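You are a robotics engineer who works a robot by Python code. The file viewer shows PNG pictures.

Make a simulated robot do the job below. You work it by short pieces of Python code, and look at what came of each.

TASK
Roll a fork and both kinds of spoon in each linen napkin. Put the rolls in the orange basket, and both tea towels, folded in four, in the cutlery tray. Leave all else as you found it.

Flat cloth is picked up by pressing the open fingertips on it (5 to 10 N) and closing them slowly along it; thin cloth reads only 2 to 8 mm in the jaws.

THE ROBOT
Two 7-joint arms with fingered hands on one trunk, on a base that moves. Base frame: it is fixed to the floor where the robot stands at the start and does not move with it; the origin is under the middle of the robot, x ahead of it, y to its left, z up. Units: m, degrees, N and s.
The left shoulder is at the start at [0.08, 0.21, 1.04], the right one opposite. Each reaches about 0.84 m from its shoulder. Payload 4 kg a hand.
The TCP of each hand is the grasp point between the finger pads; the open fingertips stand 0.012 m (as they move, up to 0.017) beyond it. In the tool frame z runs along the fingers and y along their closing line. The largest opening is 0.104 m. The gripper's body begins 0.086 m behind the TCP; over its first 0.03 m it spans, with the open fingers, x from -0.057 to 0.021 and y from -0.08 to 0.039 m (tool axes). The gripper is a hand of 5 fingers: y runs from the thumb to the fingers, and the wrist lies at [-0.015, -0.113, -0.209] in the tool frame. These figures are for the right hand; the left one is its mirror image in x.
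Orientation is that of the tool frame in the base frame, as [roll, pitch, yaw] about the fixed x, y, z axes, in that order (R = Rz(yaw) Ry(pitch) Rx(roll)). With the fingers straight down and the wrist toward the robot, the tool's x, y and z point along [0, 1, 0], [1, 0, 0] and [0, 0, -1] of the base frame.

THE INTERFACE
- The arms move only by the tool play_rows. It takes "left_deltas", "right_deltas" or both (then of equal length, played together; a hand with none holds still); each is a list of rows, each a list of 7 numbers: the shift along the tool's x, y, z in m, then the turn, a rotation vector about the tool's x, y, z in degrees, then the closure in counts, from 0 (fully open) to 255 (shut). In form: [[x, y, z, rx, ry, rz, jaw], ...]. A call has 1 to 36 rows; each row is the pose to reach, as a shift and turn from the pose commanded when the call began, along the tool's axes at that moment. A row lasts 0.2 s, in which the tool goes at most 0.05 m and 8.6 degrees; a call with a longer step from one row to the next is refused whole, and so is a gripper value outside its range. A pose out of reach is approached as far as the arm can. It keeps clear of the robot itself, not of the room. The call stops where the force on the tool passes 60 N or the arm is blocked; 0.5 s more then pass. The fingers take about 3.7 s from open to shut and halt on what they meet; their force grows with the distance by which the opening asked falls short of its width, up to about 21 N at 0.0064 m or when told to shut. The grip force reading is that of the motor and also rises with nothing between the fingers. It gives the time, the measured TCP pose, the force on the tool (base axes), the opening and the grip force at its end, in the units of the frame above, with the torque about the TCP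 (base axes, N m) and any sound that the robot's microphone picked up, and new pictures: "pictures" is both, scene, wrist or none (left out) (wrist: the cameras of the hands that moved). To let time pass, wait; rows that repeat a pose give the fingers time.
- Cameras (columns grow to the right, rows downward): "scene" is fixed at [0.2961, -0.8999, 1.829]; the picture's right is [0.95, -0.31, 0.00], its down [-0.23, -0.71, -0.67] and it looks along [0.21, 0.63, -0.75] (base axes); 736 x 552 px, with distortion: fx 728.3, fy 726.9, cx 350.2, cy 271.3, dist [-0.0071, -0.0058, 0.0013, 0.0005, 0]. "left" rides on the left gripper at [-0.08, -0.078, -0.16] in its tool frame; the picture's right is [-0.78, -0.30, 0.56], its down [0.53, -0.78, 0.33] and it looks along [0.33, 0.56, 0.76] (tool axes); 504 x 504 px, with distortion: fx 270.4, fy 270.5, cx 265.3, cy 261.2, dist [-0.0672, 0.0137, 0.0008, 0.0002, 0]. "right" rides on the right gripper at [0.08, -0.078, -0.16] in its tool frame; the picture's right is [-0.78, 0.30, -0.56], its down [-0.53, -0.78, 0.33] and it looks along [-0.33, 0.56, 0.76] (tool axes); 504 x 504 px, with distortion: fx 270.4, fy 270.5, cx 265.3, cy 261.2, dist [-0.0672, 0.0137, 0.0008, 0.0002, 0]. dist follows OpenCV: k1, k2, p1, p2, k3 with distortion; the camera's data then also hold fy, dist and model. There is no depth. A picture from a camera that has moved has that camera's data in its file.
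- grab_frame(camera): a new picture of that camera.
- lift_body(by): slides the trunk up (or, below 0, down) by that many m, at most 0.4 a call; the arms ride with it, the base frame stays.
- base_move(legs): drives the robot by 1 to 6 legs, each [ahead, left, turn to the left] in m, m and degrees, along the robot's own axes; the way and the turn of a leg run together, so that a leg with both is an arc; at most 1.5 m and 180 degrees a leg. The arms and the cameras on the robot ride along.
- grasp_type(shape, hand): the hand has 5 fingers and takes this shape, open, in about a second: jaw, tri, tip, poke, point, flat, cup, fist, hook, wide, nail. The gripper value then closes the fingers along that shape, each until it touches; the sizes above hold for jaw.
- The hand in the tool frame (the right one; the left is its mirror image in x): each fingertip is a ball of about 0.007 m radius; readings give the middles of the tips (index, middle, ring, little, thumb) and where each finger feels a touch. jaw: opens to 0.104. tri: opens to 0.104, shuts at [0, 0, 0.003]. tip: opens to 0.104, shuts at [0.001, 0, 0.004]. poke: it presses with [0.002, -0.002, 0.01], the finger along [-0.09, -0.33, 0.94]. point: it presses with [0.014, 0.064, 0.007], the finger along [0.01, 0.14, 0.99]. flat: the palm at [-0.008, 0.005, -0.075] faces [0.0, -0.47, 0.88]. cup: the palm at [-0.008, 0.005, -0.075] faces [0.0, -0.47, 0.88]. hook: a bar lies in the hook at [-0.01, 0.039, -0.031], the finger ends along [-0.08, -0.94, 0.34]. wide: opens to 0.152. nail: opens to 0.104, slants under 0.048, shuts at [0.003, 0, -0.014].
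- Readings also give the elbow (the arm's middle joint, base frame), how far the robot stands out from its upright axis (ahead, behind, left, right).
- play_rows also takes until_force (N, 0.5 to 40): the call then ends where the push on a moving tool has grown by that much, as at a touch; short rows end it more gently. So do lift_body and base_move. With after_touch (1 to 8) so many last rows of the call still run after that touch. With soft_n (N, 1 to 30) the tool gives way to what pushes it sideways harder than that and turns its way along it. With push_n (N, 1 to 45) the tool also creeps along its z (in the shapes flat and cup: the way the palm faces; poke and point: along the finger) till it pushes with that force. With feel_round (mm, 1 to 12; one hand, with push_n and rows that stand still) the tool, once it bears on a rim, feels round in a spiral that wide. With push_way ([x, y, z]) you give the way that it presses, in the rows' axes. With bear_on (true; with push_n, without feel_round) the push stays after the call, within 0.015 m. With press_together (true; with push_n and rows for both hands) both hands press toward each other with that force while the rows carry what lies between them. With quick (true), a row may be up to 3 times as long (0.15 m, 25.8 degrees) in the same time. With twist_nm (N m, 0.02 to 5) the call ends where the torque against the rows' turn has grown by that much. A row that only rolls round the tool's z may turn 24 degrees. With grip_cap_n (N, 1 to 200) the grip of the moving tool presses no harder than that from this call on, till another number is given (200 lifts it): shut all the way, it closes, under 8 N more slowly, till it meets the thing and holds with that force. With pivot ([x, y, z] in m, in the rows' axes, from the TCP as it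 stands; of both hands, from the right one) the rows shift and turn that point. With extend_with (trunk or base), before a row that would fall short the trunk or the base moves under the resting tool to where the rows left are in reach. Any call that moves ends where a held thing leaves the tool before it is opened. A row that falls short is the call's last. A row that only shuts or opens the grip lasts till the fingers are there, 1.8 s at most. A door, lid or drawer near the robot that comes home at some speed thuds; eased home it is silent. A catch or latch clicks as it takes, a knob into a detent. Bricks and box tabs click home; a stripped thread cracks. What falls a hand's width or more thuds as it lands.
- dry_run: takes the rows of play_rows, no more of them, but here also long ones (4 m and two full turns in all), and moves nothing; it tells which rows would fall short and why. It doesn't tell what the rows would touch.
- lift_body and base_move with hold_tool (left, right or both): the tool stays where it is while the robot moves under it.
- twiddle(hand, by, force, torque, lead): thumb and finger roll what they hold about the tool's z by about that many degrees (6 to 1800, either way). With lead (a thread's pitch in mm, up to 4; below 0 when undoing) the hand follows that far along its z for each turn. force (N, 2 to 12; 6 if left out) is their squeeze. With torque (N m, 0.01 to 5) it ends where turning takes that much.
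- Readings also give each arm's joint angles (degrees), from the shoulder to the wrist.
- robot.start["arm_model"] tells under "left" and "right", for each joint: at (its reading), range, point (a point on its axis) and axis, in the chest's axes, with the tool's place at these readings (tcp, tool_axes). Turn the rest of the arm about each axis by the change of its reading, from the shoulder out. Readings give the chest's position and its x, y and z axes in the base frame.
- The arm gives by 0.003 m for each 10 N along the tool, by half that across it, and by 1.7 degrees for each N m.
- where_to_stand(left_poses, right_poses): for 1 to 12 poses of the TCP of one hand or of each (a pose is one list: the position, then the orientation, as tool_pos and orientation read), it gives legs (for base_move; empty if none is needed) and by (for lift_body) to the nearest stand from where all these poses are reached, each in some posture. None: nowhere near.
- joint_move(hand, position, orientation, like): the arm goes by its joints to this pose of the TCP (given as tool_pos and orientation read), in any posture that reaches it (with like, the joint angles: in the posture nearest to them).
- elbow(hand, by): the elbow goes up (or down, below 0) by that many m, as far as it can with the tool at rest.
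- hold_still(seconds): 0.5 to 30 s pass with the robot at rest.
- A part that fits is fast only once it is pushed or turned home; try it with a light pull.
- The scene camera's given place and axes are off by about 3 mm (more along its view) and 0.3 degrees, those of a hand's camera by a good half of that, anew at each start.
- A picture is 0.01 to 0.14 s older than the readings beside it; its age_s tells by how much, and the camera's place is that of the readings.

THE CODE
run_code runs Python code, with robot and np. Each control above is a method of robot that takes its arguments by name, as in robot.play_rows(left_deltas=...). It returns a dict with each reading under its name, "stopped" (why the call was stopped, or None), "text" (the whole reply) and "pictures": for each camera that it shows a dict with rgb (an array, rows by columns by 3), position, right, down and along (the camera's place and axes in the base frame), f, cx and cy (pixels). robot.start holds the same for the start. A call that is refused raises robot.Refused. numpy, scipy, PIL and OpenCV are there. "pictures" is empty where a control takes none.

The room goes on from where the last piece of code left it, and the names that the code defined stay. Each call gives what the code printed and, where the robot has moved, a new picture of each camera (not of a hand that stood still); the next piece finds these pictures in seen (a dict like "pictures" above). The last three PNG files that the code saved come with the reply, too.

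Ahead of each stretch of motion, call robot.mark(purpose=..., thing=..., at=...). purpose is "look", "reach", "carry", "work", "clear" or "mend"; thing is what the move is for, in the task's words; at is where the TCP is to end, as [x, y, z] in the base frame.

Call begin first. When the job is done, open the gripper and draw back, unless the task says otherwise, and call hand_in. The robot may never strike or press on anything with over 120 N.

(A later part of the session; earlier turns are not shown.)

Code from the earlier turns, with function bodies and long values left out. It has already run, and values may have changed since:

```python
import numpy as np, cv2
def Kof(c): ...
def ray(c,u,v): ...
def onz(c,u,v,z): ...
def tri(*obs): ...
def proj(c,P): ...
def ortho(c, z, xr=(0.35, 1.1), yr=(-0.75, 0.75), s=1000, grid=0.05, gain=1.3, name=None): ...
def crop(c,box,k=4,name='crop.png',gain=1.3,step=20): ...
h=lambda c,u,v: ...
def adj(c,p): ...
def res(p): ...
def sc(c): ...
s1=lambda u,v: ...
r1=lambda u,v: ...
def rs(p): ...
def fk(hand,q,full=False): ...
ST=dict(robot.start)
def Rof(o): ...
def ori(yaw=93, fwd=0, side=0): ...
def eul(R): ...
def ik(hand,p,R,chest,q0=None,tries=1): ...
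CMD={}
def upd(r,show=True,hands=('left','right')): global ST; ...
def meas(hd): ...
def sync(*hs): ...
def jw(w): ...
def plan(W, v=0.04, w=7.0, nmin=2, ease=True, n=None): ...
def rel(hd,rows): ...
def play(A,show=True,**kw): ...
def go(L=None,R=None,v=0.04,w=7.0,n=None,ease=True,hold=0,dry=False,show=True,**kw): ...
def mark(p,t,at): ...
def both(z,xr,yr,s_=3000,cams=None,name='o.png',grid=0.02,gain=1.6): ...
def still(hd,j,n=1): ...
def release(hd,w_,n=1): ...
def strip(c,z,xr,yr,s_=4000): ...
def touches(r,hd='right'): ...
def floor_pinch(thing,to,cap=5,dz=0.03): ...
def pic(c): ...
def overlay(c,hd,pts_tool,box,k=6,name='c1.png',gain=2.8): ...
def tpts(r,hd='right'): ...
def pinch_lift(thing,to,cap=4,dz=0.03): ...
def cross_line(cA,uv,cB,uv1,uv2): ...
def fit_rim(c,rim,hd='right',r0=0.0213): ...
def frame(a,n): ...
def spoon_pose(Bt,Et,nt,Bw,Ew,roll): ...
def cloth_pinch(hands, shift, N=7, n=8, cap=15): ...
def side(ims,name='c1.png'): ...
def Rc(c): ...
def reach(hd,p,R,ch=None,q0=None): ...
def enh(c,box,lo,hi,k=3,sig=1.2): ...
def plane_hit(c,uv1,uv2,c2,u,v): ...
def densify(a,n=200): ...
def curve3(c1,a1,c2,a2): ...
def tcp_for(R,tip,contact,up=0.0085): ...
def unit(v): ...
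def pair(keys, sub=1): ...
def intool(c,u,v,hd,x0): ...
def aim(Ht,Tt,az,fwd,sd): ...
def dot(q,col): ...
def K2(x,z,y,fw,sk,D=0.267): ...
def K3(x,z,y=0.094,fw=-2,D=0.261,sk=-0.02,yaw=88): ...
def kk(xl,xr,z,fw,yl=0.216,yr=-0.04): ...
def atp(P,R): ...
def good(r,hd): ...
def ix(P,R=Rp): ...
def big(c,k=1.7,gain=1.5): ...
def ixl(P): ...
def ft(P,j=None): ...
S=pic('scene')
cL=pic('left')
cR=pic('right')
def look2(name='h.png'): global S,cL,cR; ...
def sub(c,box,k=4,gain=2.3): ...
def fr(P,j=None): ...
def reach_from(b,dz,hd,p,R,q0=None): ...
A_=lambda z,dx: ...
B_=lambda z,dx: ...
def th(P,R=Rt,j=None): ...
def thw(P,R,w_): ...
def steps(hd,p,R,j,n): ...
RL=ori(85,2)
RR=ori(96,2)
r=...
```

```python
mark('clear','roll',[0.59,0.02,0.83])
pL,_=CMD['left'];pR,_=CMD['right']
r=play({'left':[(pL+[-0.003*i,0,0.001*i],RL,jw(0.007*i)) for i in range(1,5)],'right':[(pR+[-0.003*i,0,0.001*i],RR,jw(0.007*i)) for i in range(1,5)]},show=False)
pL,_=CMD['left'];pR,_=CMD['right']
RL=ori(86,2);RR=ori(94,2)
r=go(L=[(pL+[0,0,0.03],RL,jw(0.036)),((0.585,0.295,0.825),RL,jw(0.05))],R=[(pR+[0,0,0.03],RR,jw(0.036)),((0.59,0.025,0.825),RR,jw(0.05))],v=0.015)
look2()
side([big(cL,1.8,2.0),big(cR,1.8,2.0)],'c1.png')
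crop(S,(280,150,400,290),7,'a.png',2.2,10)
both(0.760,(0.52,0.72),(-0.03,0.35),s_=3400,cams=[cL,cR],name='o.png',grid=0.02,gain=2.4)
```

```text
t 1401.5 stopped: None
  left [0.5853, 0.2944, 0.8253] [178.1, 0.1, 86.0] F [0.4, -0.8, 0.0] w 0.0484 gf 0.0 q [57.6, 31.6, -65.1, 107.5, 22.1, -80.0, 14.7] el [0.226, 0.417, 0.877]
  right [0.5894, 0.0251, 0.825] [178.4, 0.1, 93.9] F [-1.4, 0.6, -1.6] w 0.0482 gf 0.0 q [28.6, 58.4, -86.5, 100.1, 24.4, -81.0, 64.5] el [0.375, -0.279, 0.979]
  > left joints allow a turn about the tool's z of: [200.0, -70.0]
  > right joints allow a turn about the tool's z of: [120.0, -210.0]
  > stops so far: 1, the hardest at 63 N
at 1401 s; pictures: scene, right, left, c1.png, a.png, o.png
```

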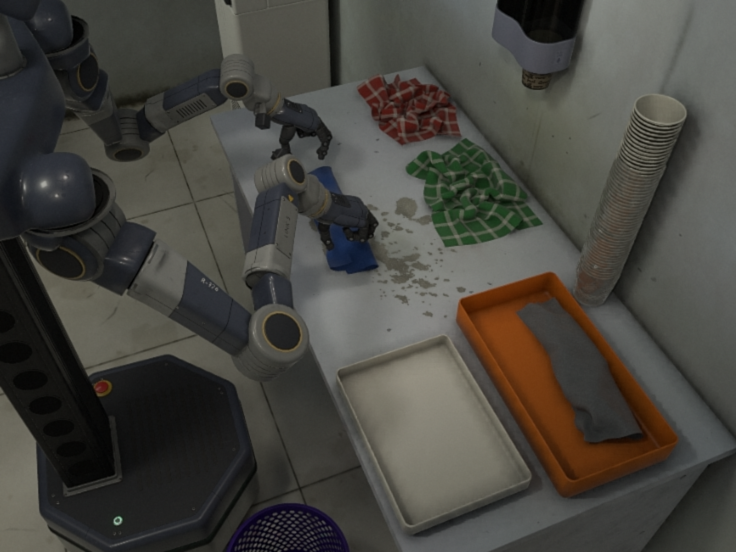

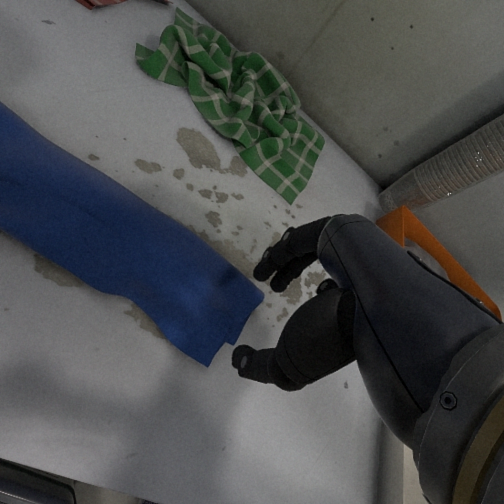

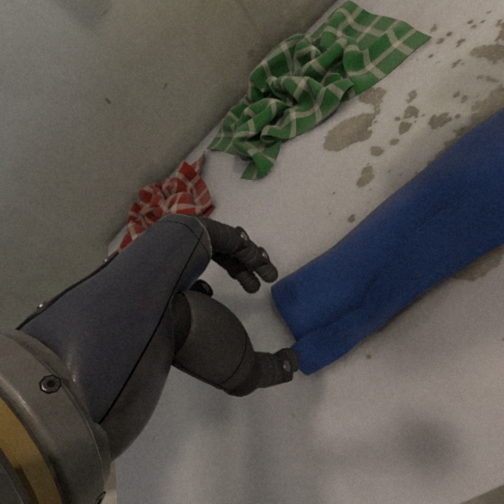

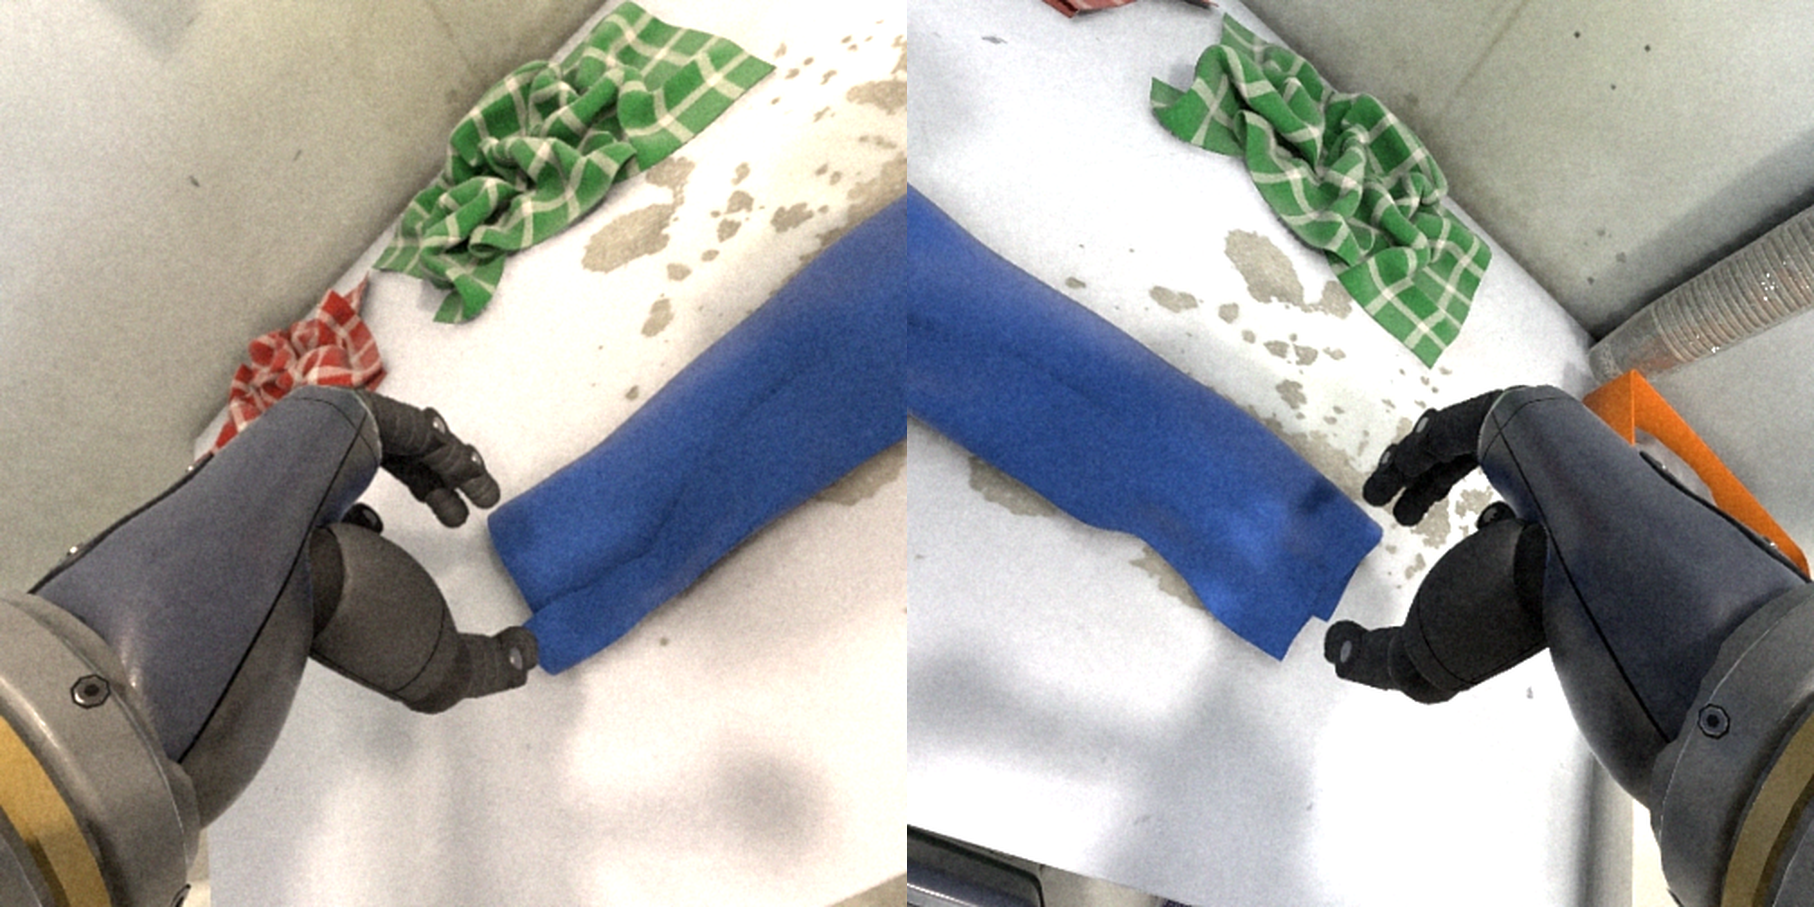

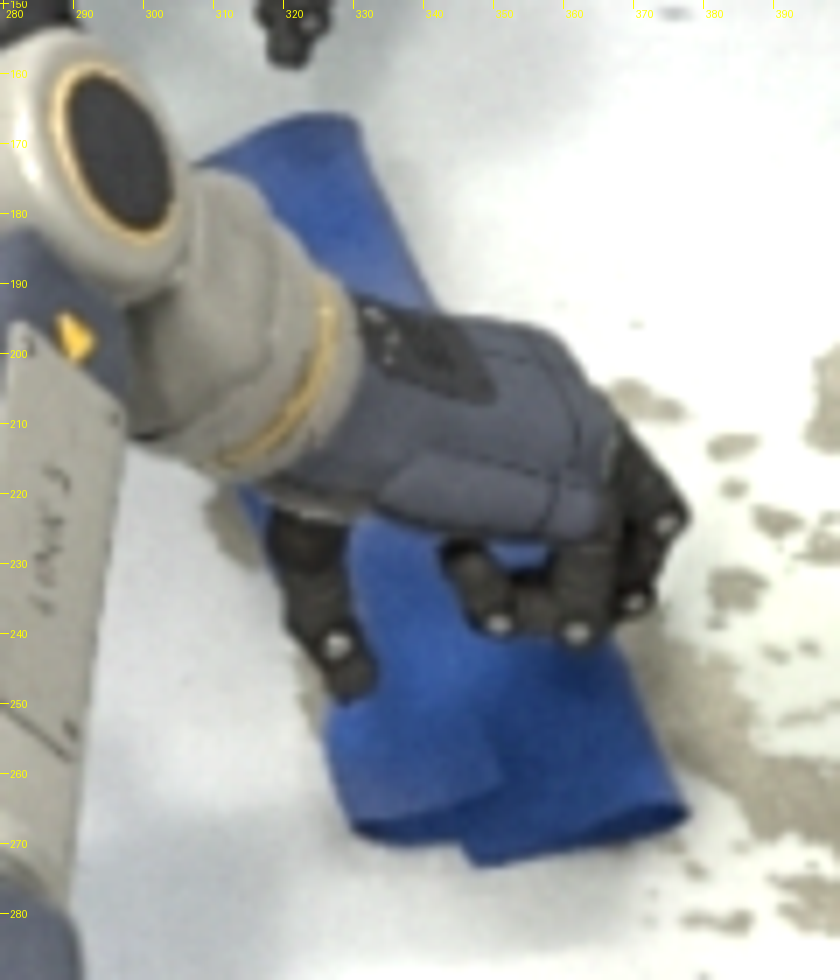

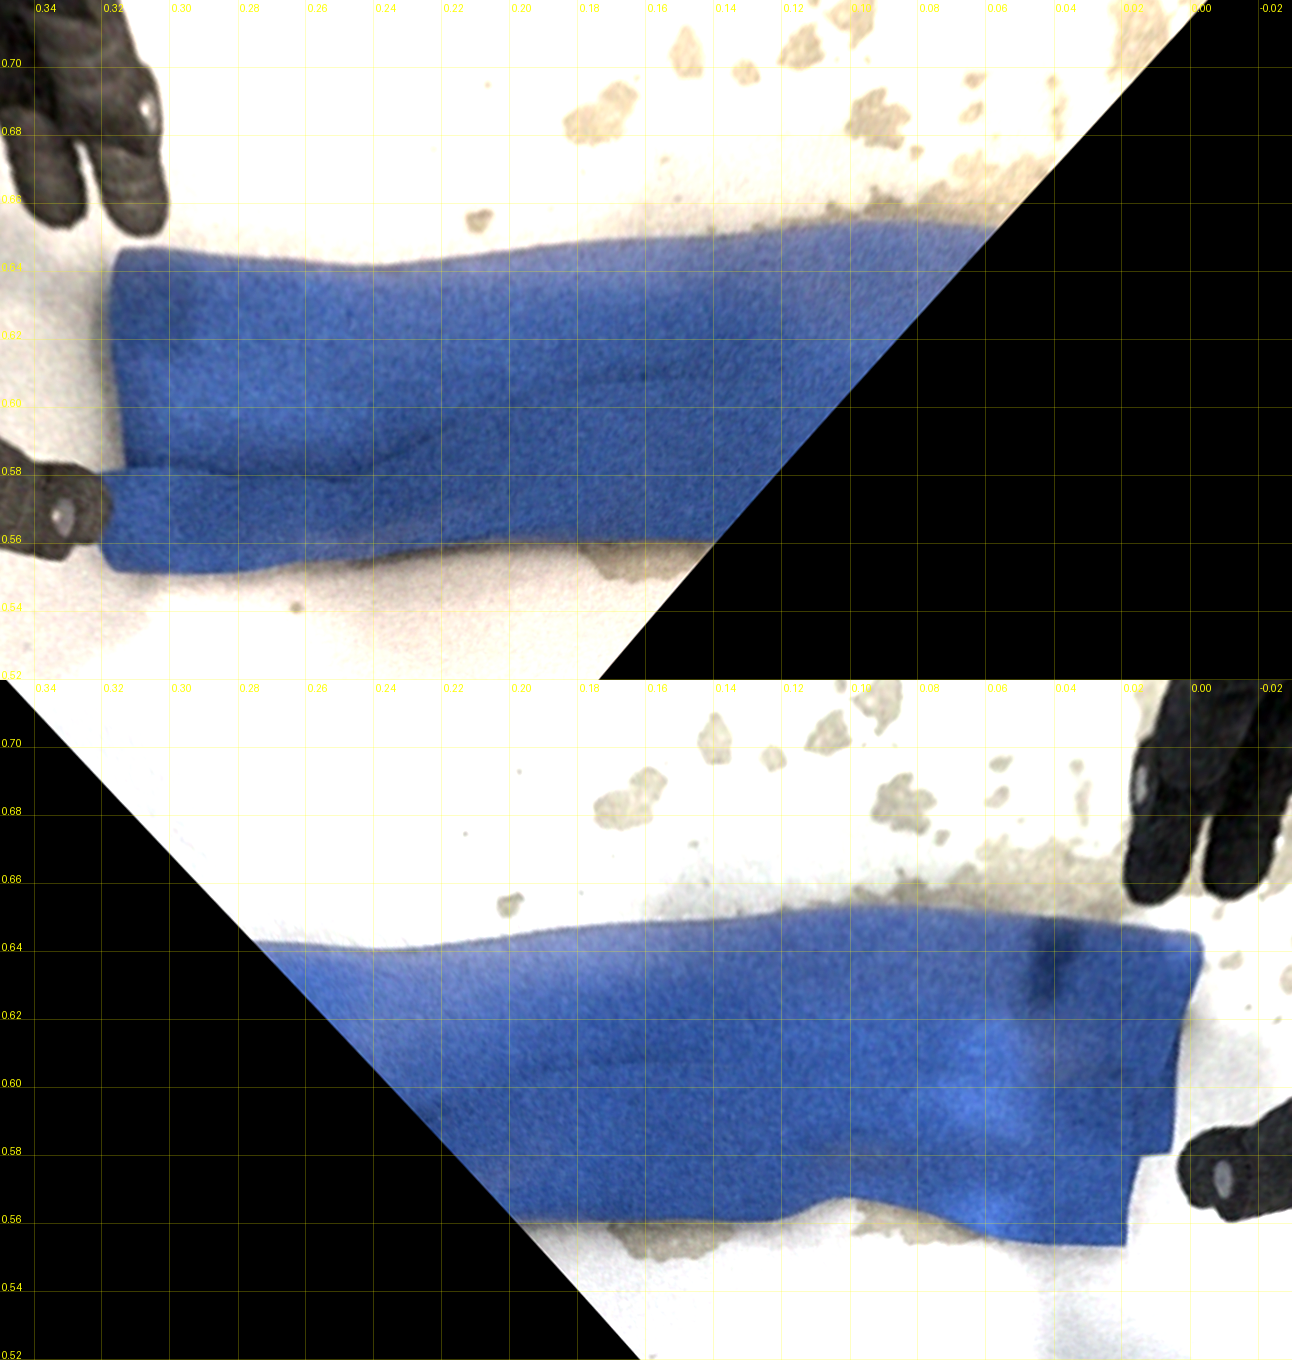

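```python
def enh(c,n=6):
    ims=[robot.grab_frame(c)['pictures'][c]['rgb'].astype(float) for i in range(n)]
    return np.mean(ims,0)
def avgpic(cam,n=6):
    cs=[pic(cam) for i in range(n)];c=dict(cs[-1]);c['rgb']=np.mean([x['rgb'].astype(np.float32) for x in cs],0);return c
def hp(c,k=4.0,s=6,ch=2):
    a=c['rgb'][...,ch].astype(np.float32);b=cv2.GaussianBlur(a,(0,0),s);a=cv2.GaussianBlur(a,(0,0),0.8)
    g=np.clip(110+k*110*(a-b)/(b+5),0,255);d=dict(c);d['rgb']=np.repeat(g[...,None],3,2).astype(np.uint8);return d
t0=ST['t']
aL=avgpic('left');aR=avgpic('right');aS=avgpic('scene')
both(0.775,(0.52,0.68),(-0.03,0.35),s_=3400,cams=[hp(aL),hp(aR),hp(aS,s=4)],name='o.png',grid=0.02,gain=1.0)
```

```text
at 1401 s; pictures: o.png
```

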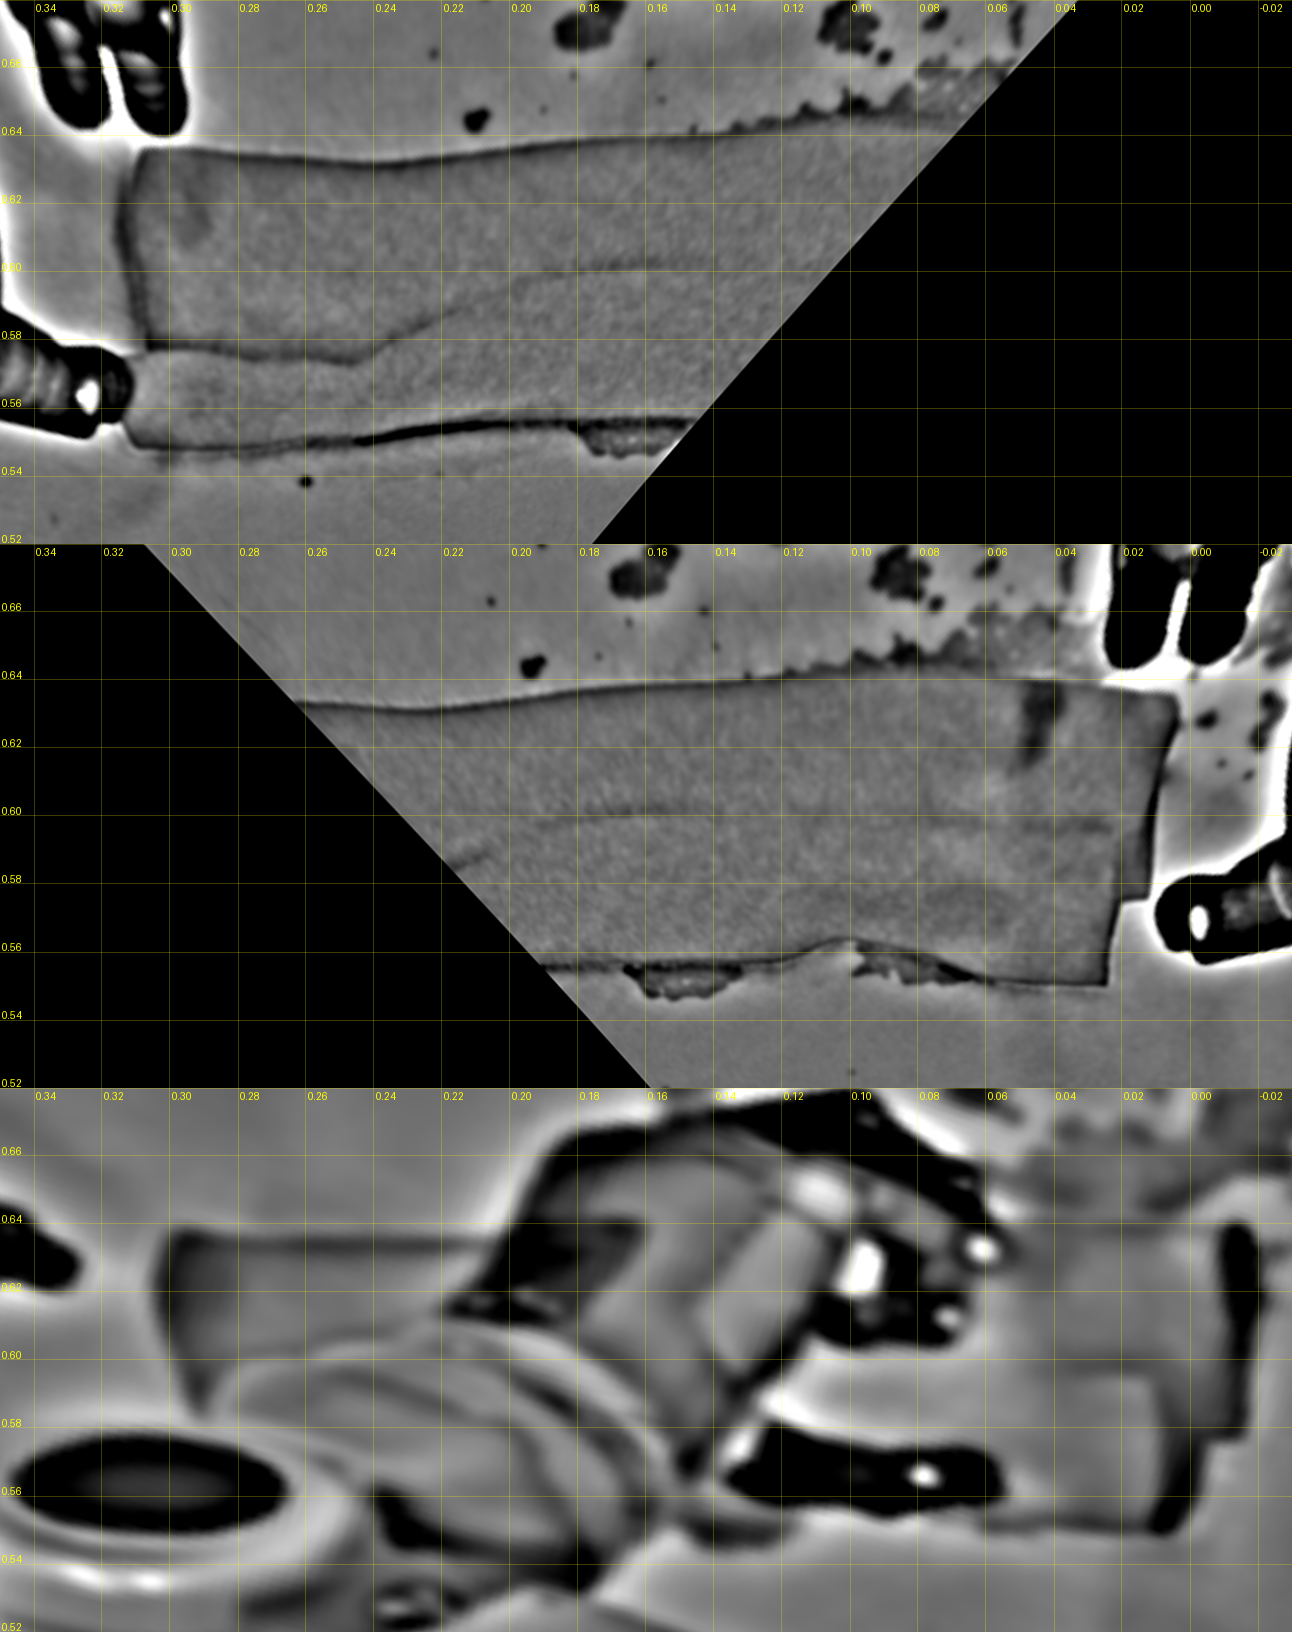

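```python
W_=0.036
def fgw(hd,P,R,w_=None):
    w_=W_ if w_ is None else w_
    return (np.array(P,float)-R.apply([0.009 if hd=='left' else -0.009,w_/2+0.007,0.004]),R,jw(w_))
RL=ori(80,-14,-14);RR=ori(100,-14,14)
a=fgw('left',(0.594,0.212,0.785),RL);b=fgw('right',(0.596,0.070,0.793),RR)
print('cams',a[0]+RL.apply([-0.08,-0.078,-0.16]),b[0]+RR.apply([0.08,-0.078,-0.16]),'thumb z',(a[0]+RL.apply([0,-0.025,0.003]))[2])
print(reach('left',a[0]+[-0.08,0,-0.02],RL),reach('right',b[0]+[-0.08,0,-0.03],RR))
mark('work','roll',[0.49,0.07,0.768])
r=go(L=[(a[0]+[0,0.02,0.02],RL,jw(W_)),a],R=[(b[0]+[0,-0.015,0.018],RR,jw(W_)),b],v=0.015)
aL=avgpic('left',4);aR=avgpic('right',4)
side([crop(aL,(180,180,504,440),3,None,2.4,20),crop(aR,(40,160,364,420),3,None,2.4,20)],'c1.png')
both(0.775,(0.52,0.68),(-0.03,0.35),s_=3400,cams=[hp(aL),hp(aR)],name='o.png',grid=0.02,gain=1.0)
```

```text
cams [0.53051328 0.17579316 0.98521114] [0.53251328 0.10620684 0.99321114] thumb z 0.8001501906089493
([66, 32, -84, 110, 36, -84, 27], np.float64(0.0), 31, [0.21, 0.43, 0.88]) ([33, 48, -90, 103, 36, -76, 63], np.float64(0.0), 39, [0.34, -0.28, 0.94])
t 1403.7 stopped: None
  left [0.5704, 0.2085, 0.7965] [-165.5, 13.5, 83.5] F [-1.1, -0.1, -0.5] w 0.0363 gf 0.0 q [42.3, 37.1, -59.7, 94.8, 38.5, -86.0, 22.3] el [0.277, 0.41, 0.892]
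  right [0.5718, 0.0738, 0.8044] [-165.3, -13.5, 96.4] F [-2.1, 0.2, 0.8] w 0.0363 gf 0.0 q [24.4, 56.3, -78.1, 88.8, 45.7, -75.0, 54.7] el [0.378, -0.259, 0.968]
  > left joints allow a turn about the tool's z of: [130.0, -150.0]
  > right joints allow a turn about the tool's z of: [120.0, -130.0]
  > stops so far: 1, the hardest at 63 N
at 1404 s; pictures: scene, right, left, c1.png, o.png
```

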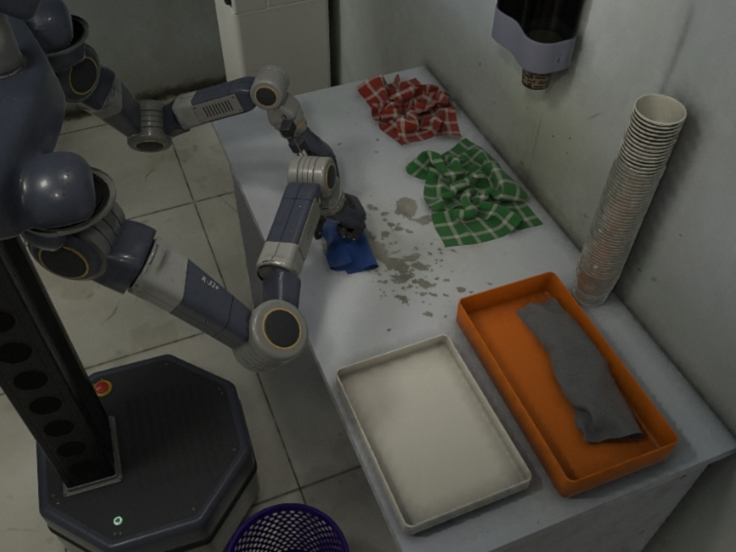

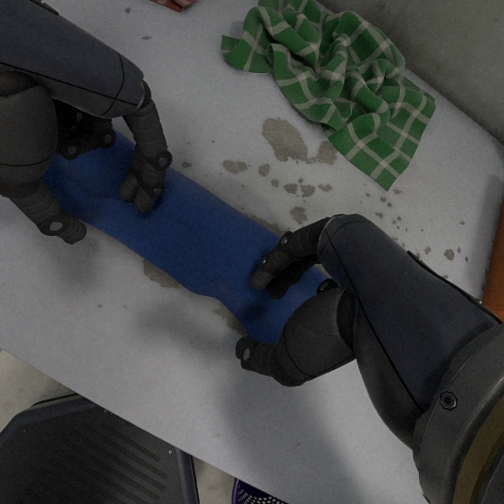

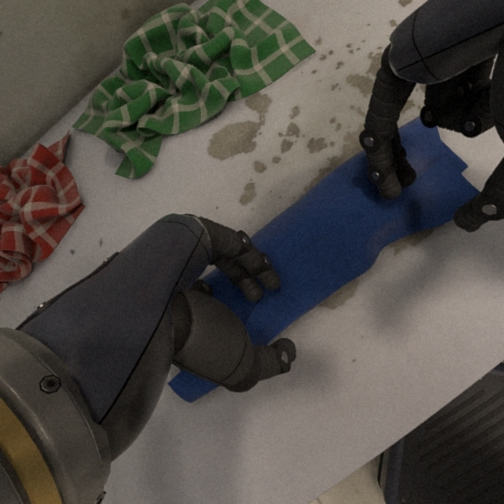

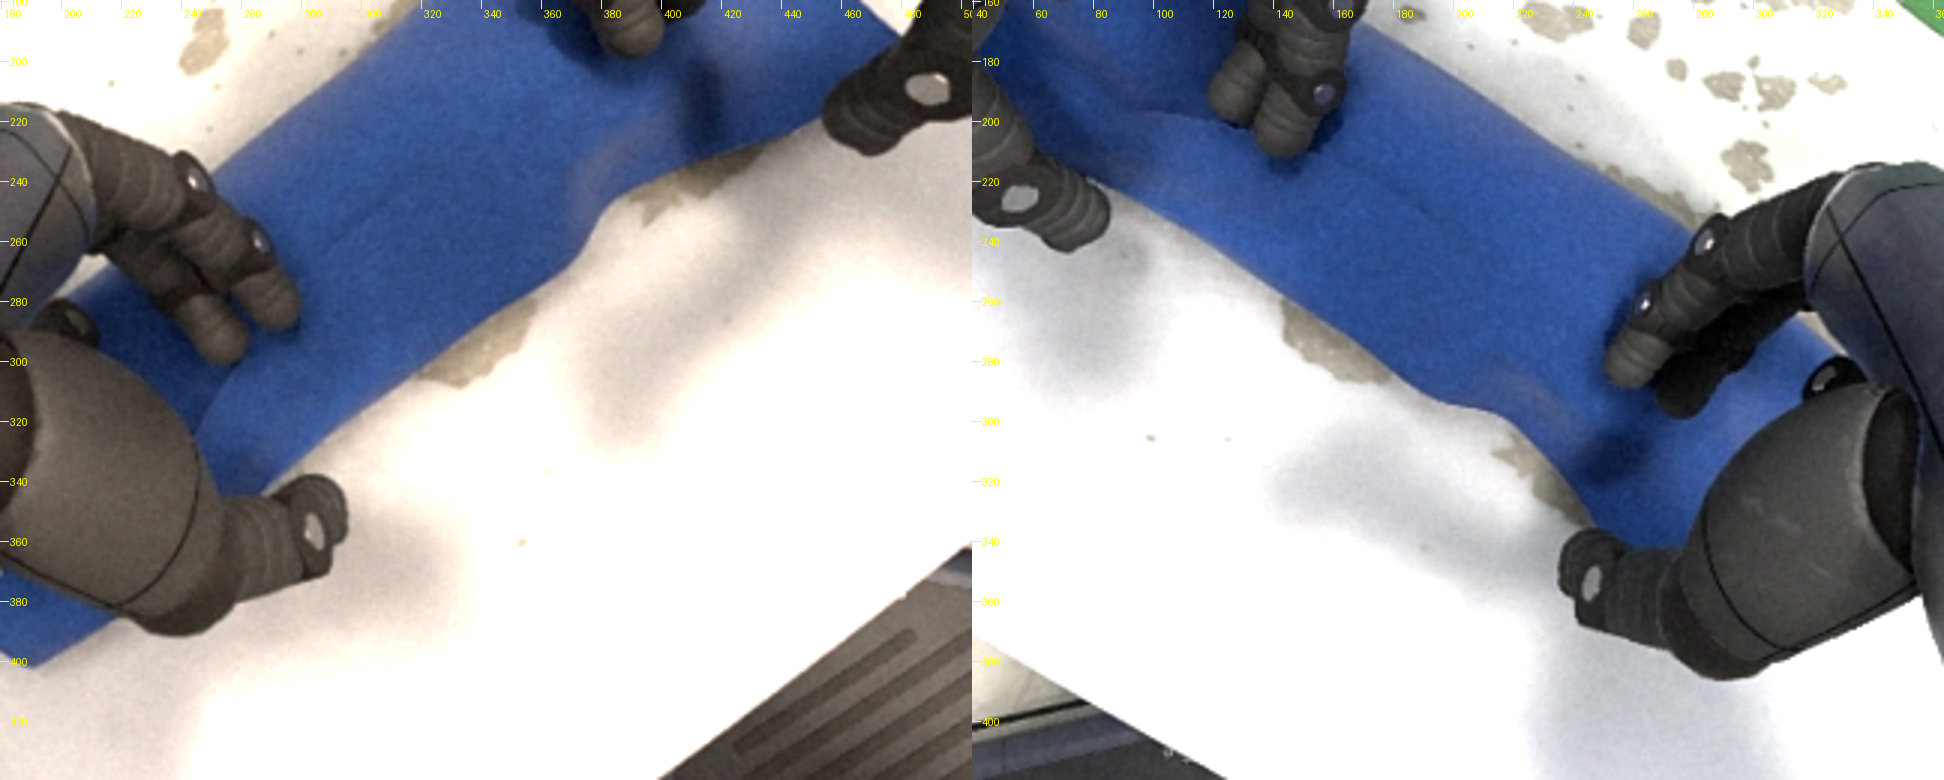

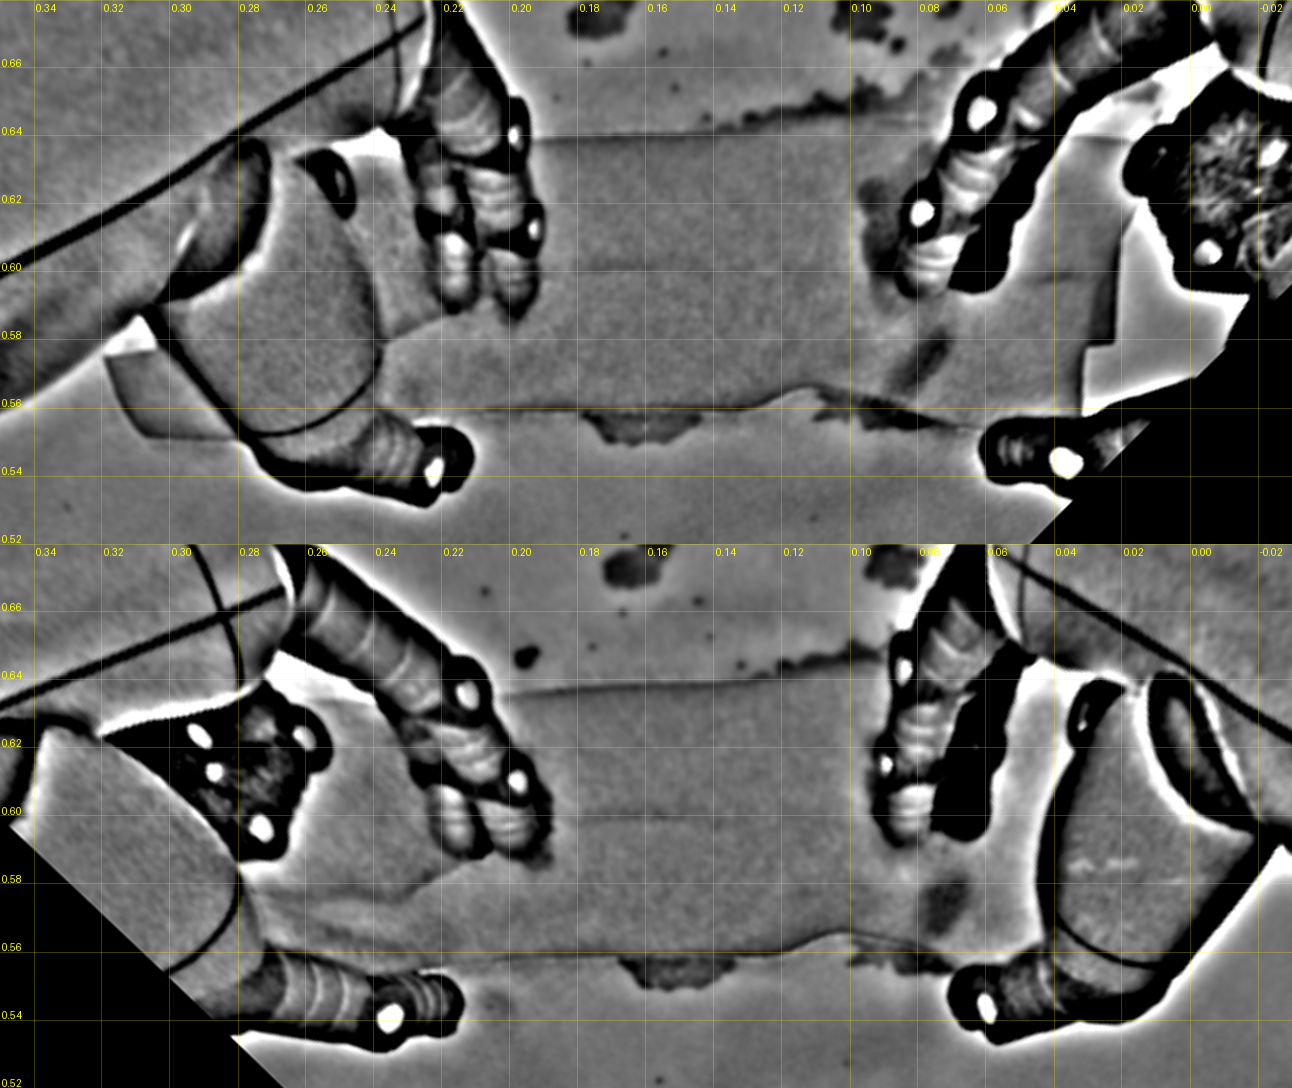

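```python
PLs=[(0.594,0.777),(0.58,0.775),(0.565,0.769)];PRs=[(0.596,0.784),(0.583,0.781),(0.568,0.773)]
r=go(L=[fgw('left',(x,0.208,z),RL) for x,z in PLs],R=[fgw('right',(x,0.070,z),RR) for x,z in PRs],v=0.005)
aL=avgpic('left',4);aR=avgpic('right',4)
side([crop(aL,(180,140,504,400),3,None,2.4,20),crop(aR,(40,120,364,380),3,None,2.4,20)],'c1.png')
both(0.768,(0.50,0.68),(-0.03,0.35),s_=3400,cams=[hp(aL),hp(aR)],name='o.png',grid=0.02,gain=1.0)
```

```text
t 1406.1 stopped: None
  left [0.5415, 0.2038, 0.7809] [-165.5, 13.5, 83.5] F [-0.3, 2.0, -0.4] w 0.0363 gf 0.1 q [46.9, 30.3, -62.8, 100.0, 34.0, -86.4, 21.1] el [0.246, 0.398, 0.874]
  right [0.5437, 0.0738, 0.7849] [-165.4, -13.5, 96.4] F [-0.7, -0.9, 0.1] w 0.0363 gf 0.1 q [27.4, 51.7, -81.6, 93.5, 41.0, -74.9, 57.0] el [0.359, -0.264, 0.95]
  > left joints allow a turn about the tool's z of: [180.0, -60.0]
  > right joints allow a turn about the tool's z of: [140.0, -150.0]
  > stops so far: 1, the hardest at 63 N
at 1406 s; pictures: scene, right, left, c1.png, o.png
```

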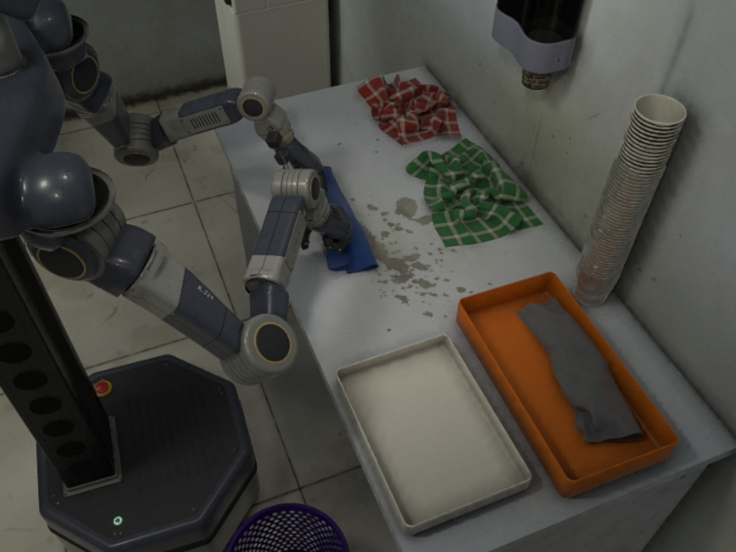

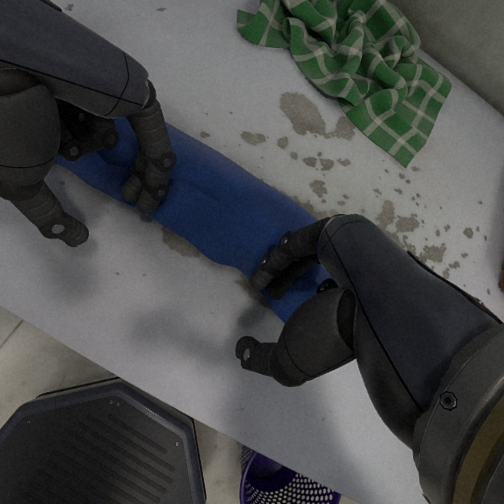

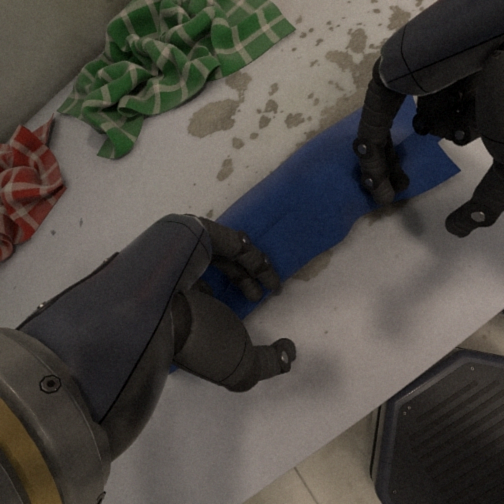

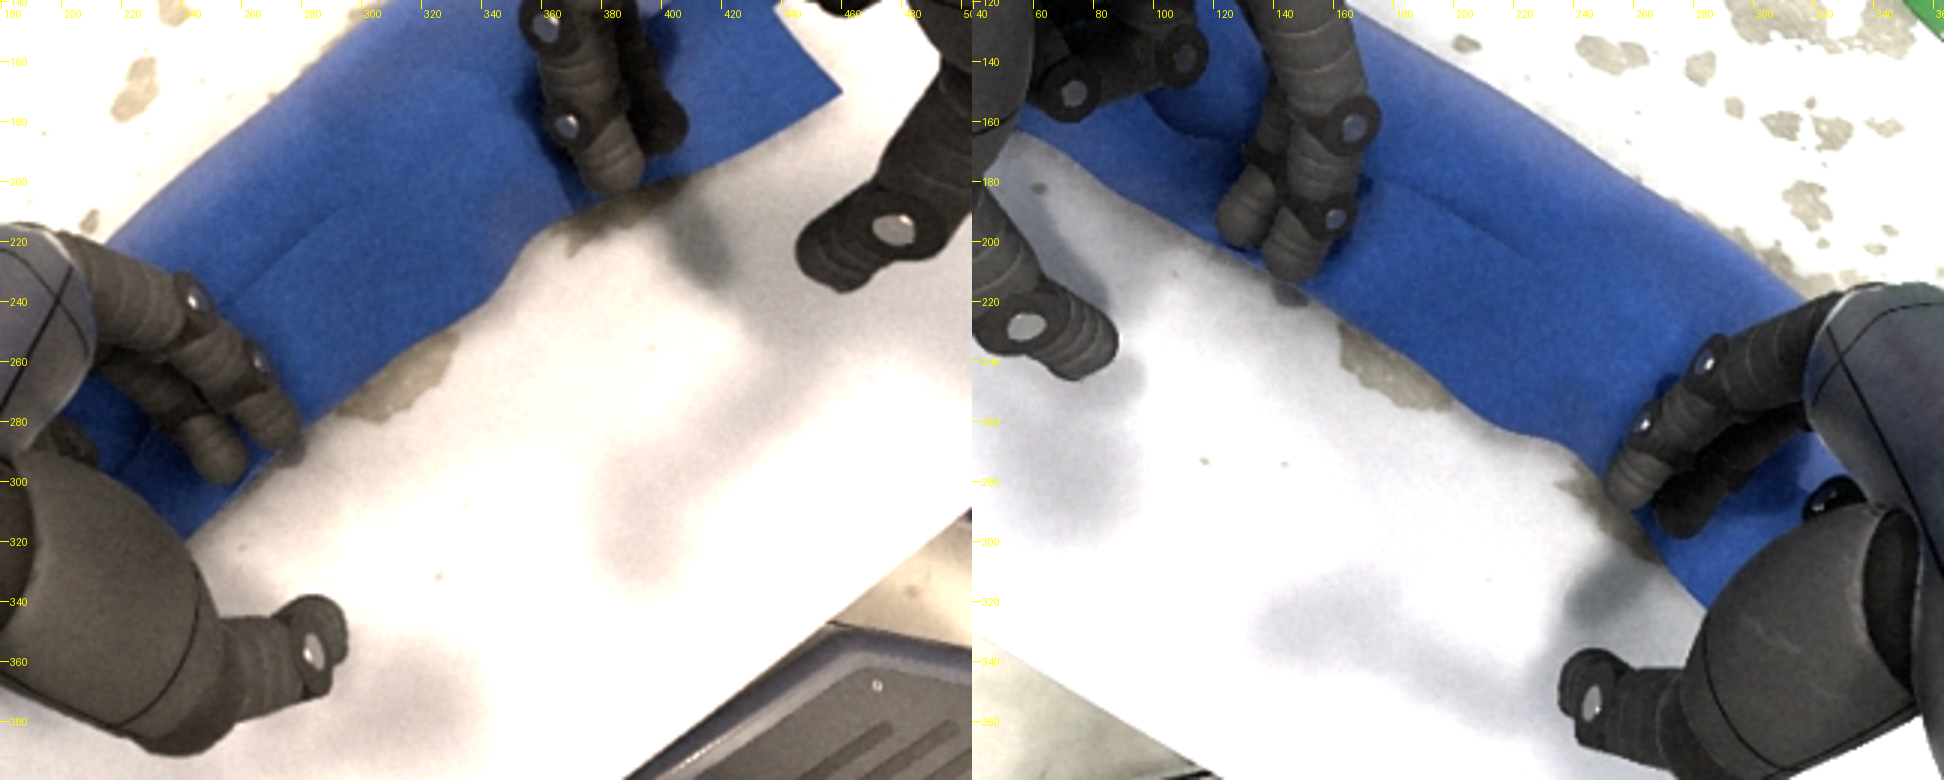

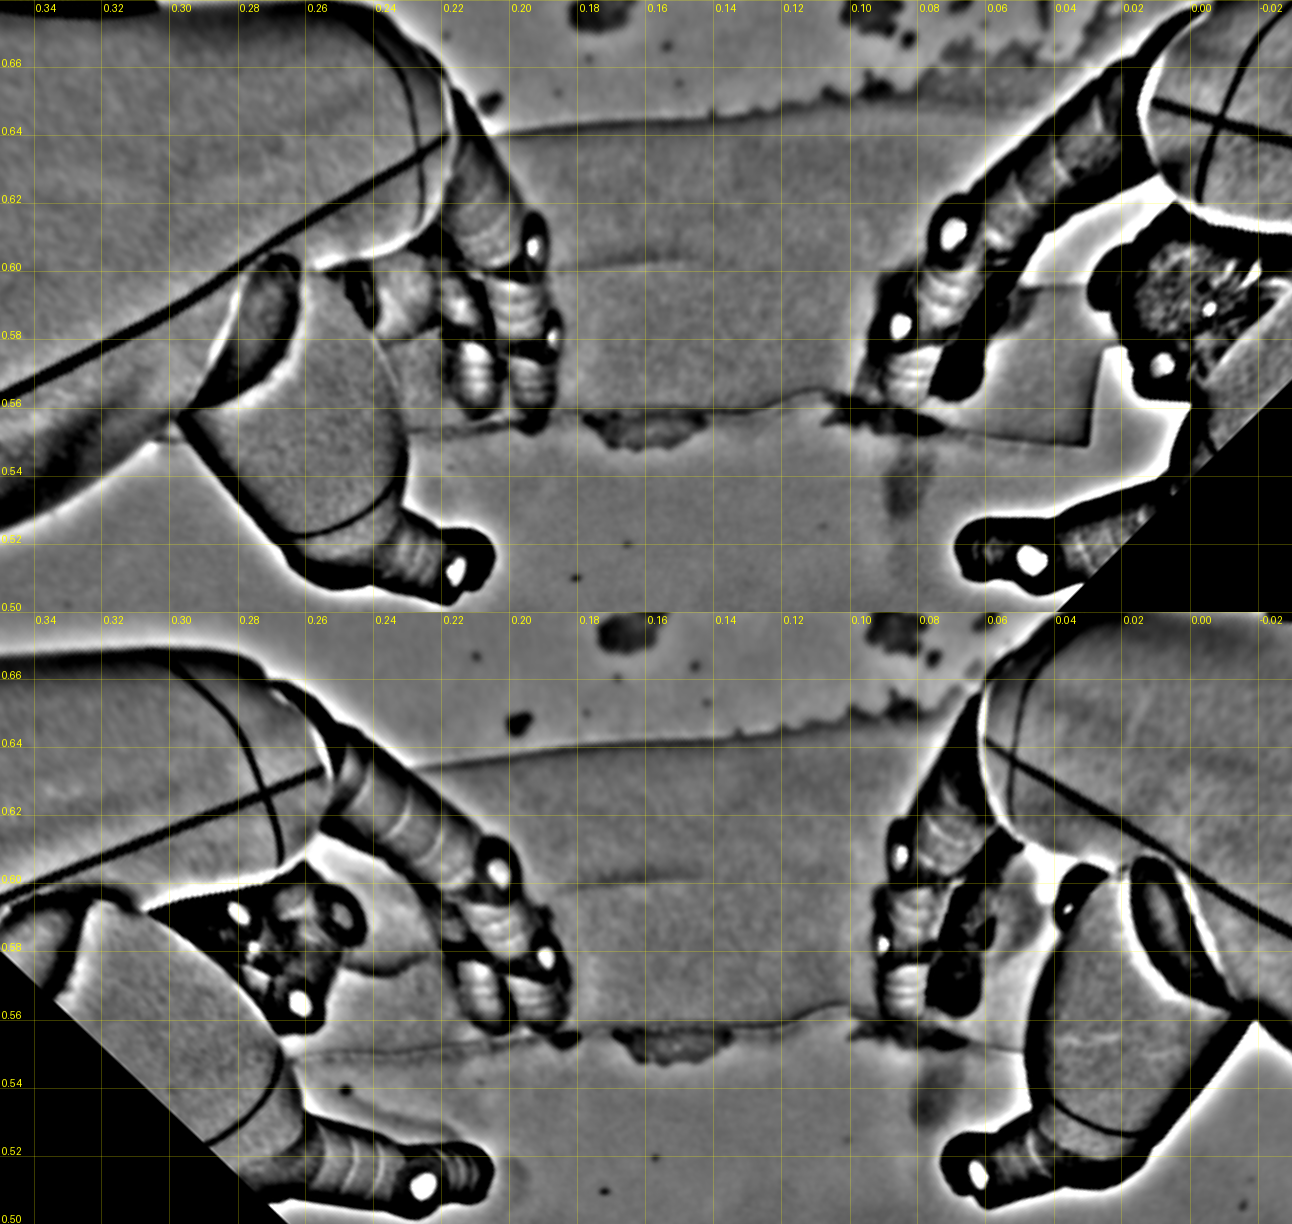

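```python
mark('mend','roll',[0.49,0.07,0.768])
PLs=[(0.575,0.783),(0.594,0.781),(0.594,0.7705),(0.58,0.767),(0.568,0.7645)];PRs=[(0.578,0.789),(0.598,0.788),(0.598,0.777),(0.584,0.771),(0.571,0.765)]
r=go(L=[fgw('left',(x,0.204,z),RL) for x,z in PLs],R=[fgw('right',(x,0.066,z),RR) for x,z in PRs],v=0.006)
aL=avgpic('left',4);aR=avgpic('right',4)
side([crop(aL,(180,140,504,400),3,None,2.4,20),crop(aR,(40,120,364,380),3,None,2.4,20)],'c1.png')
both(0.765,(0.50,0.68),(-0.03,0.35),s_=3400,cams=[hp(aL),hp(aR)],name='o.png',grid=0.02,gain=1.0)
```

```text
t 1409.6 stopped: None
  left [0.5439, 0.2, 0.7763] [-165.5, 13.5, 83.5] F [-0.1, -0.3, -0.2] w 0.0363 gf 0.0 q [46.3, 30.3, -63.3, 99.0, 33.7, -85.4, 21.5] el [0.247, 0.397, 0.874]
  right [0.547, 0.0696, 0.7768] [-165.4, -13.5, 96.4] F [0.3, 0.4, -0.8] w 0.0363 gf 0.0 q [28.3, 51.6, -82.8, 92.4, 41.1, -73.2, 56.3] el [0.357, -0.267, 0.949]
  > left joints allow a turn about the tool's z of: [170.0, -60.0]
  > right joints allow a turn about the tool's z of: [130.0, -150.0]
  > stops so far: 1, the hardest at 63 N
at 1410 s; pictures: scene, right, left, c1.png, o.png
```

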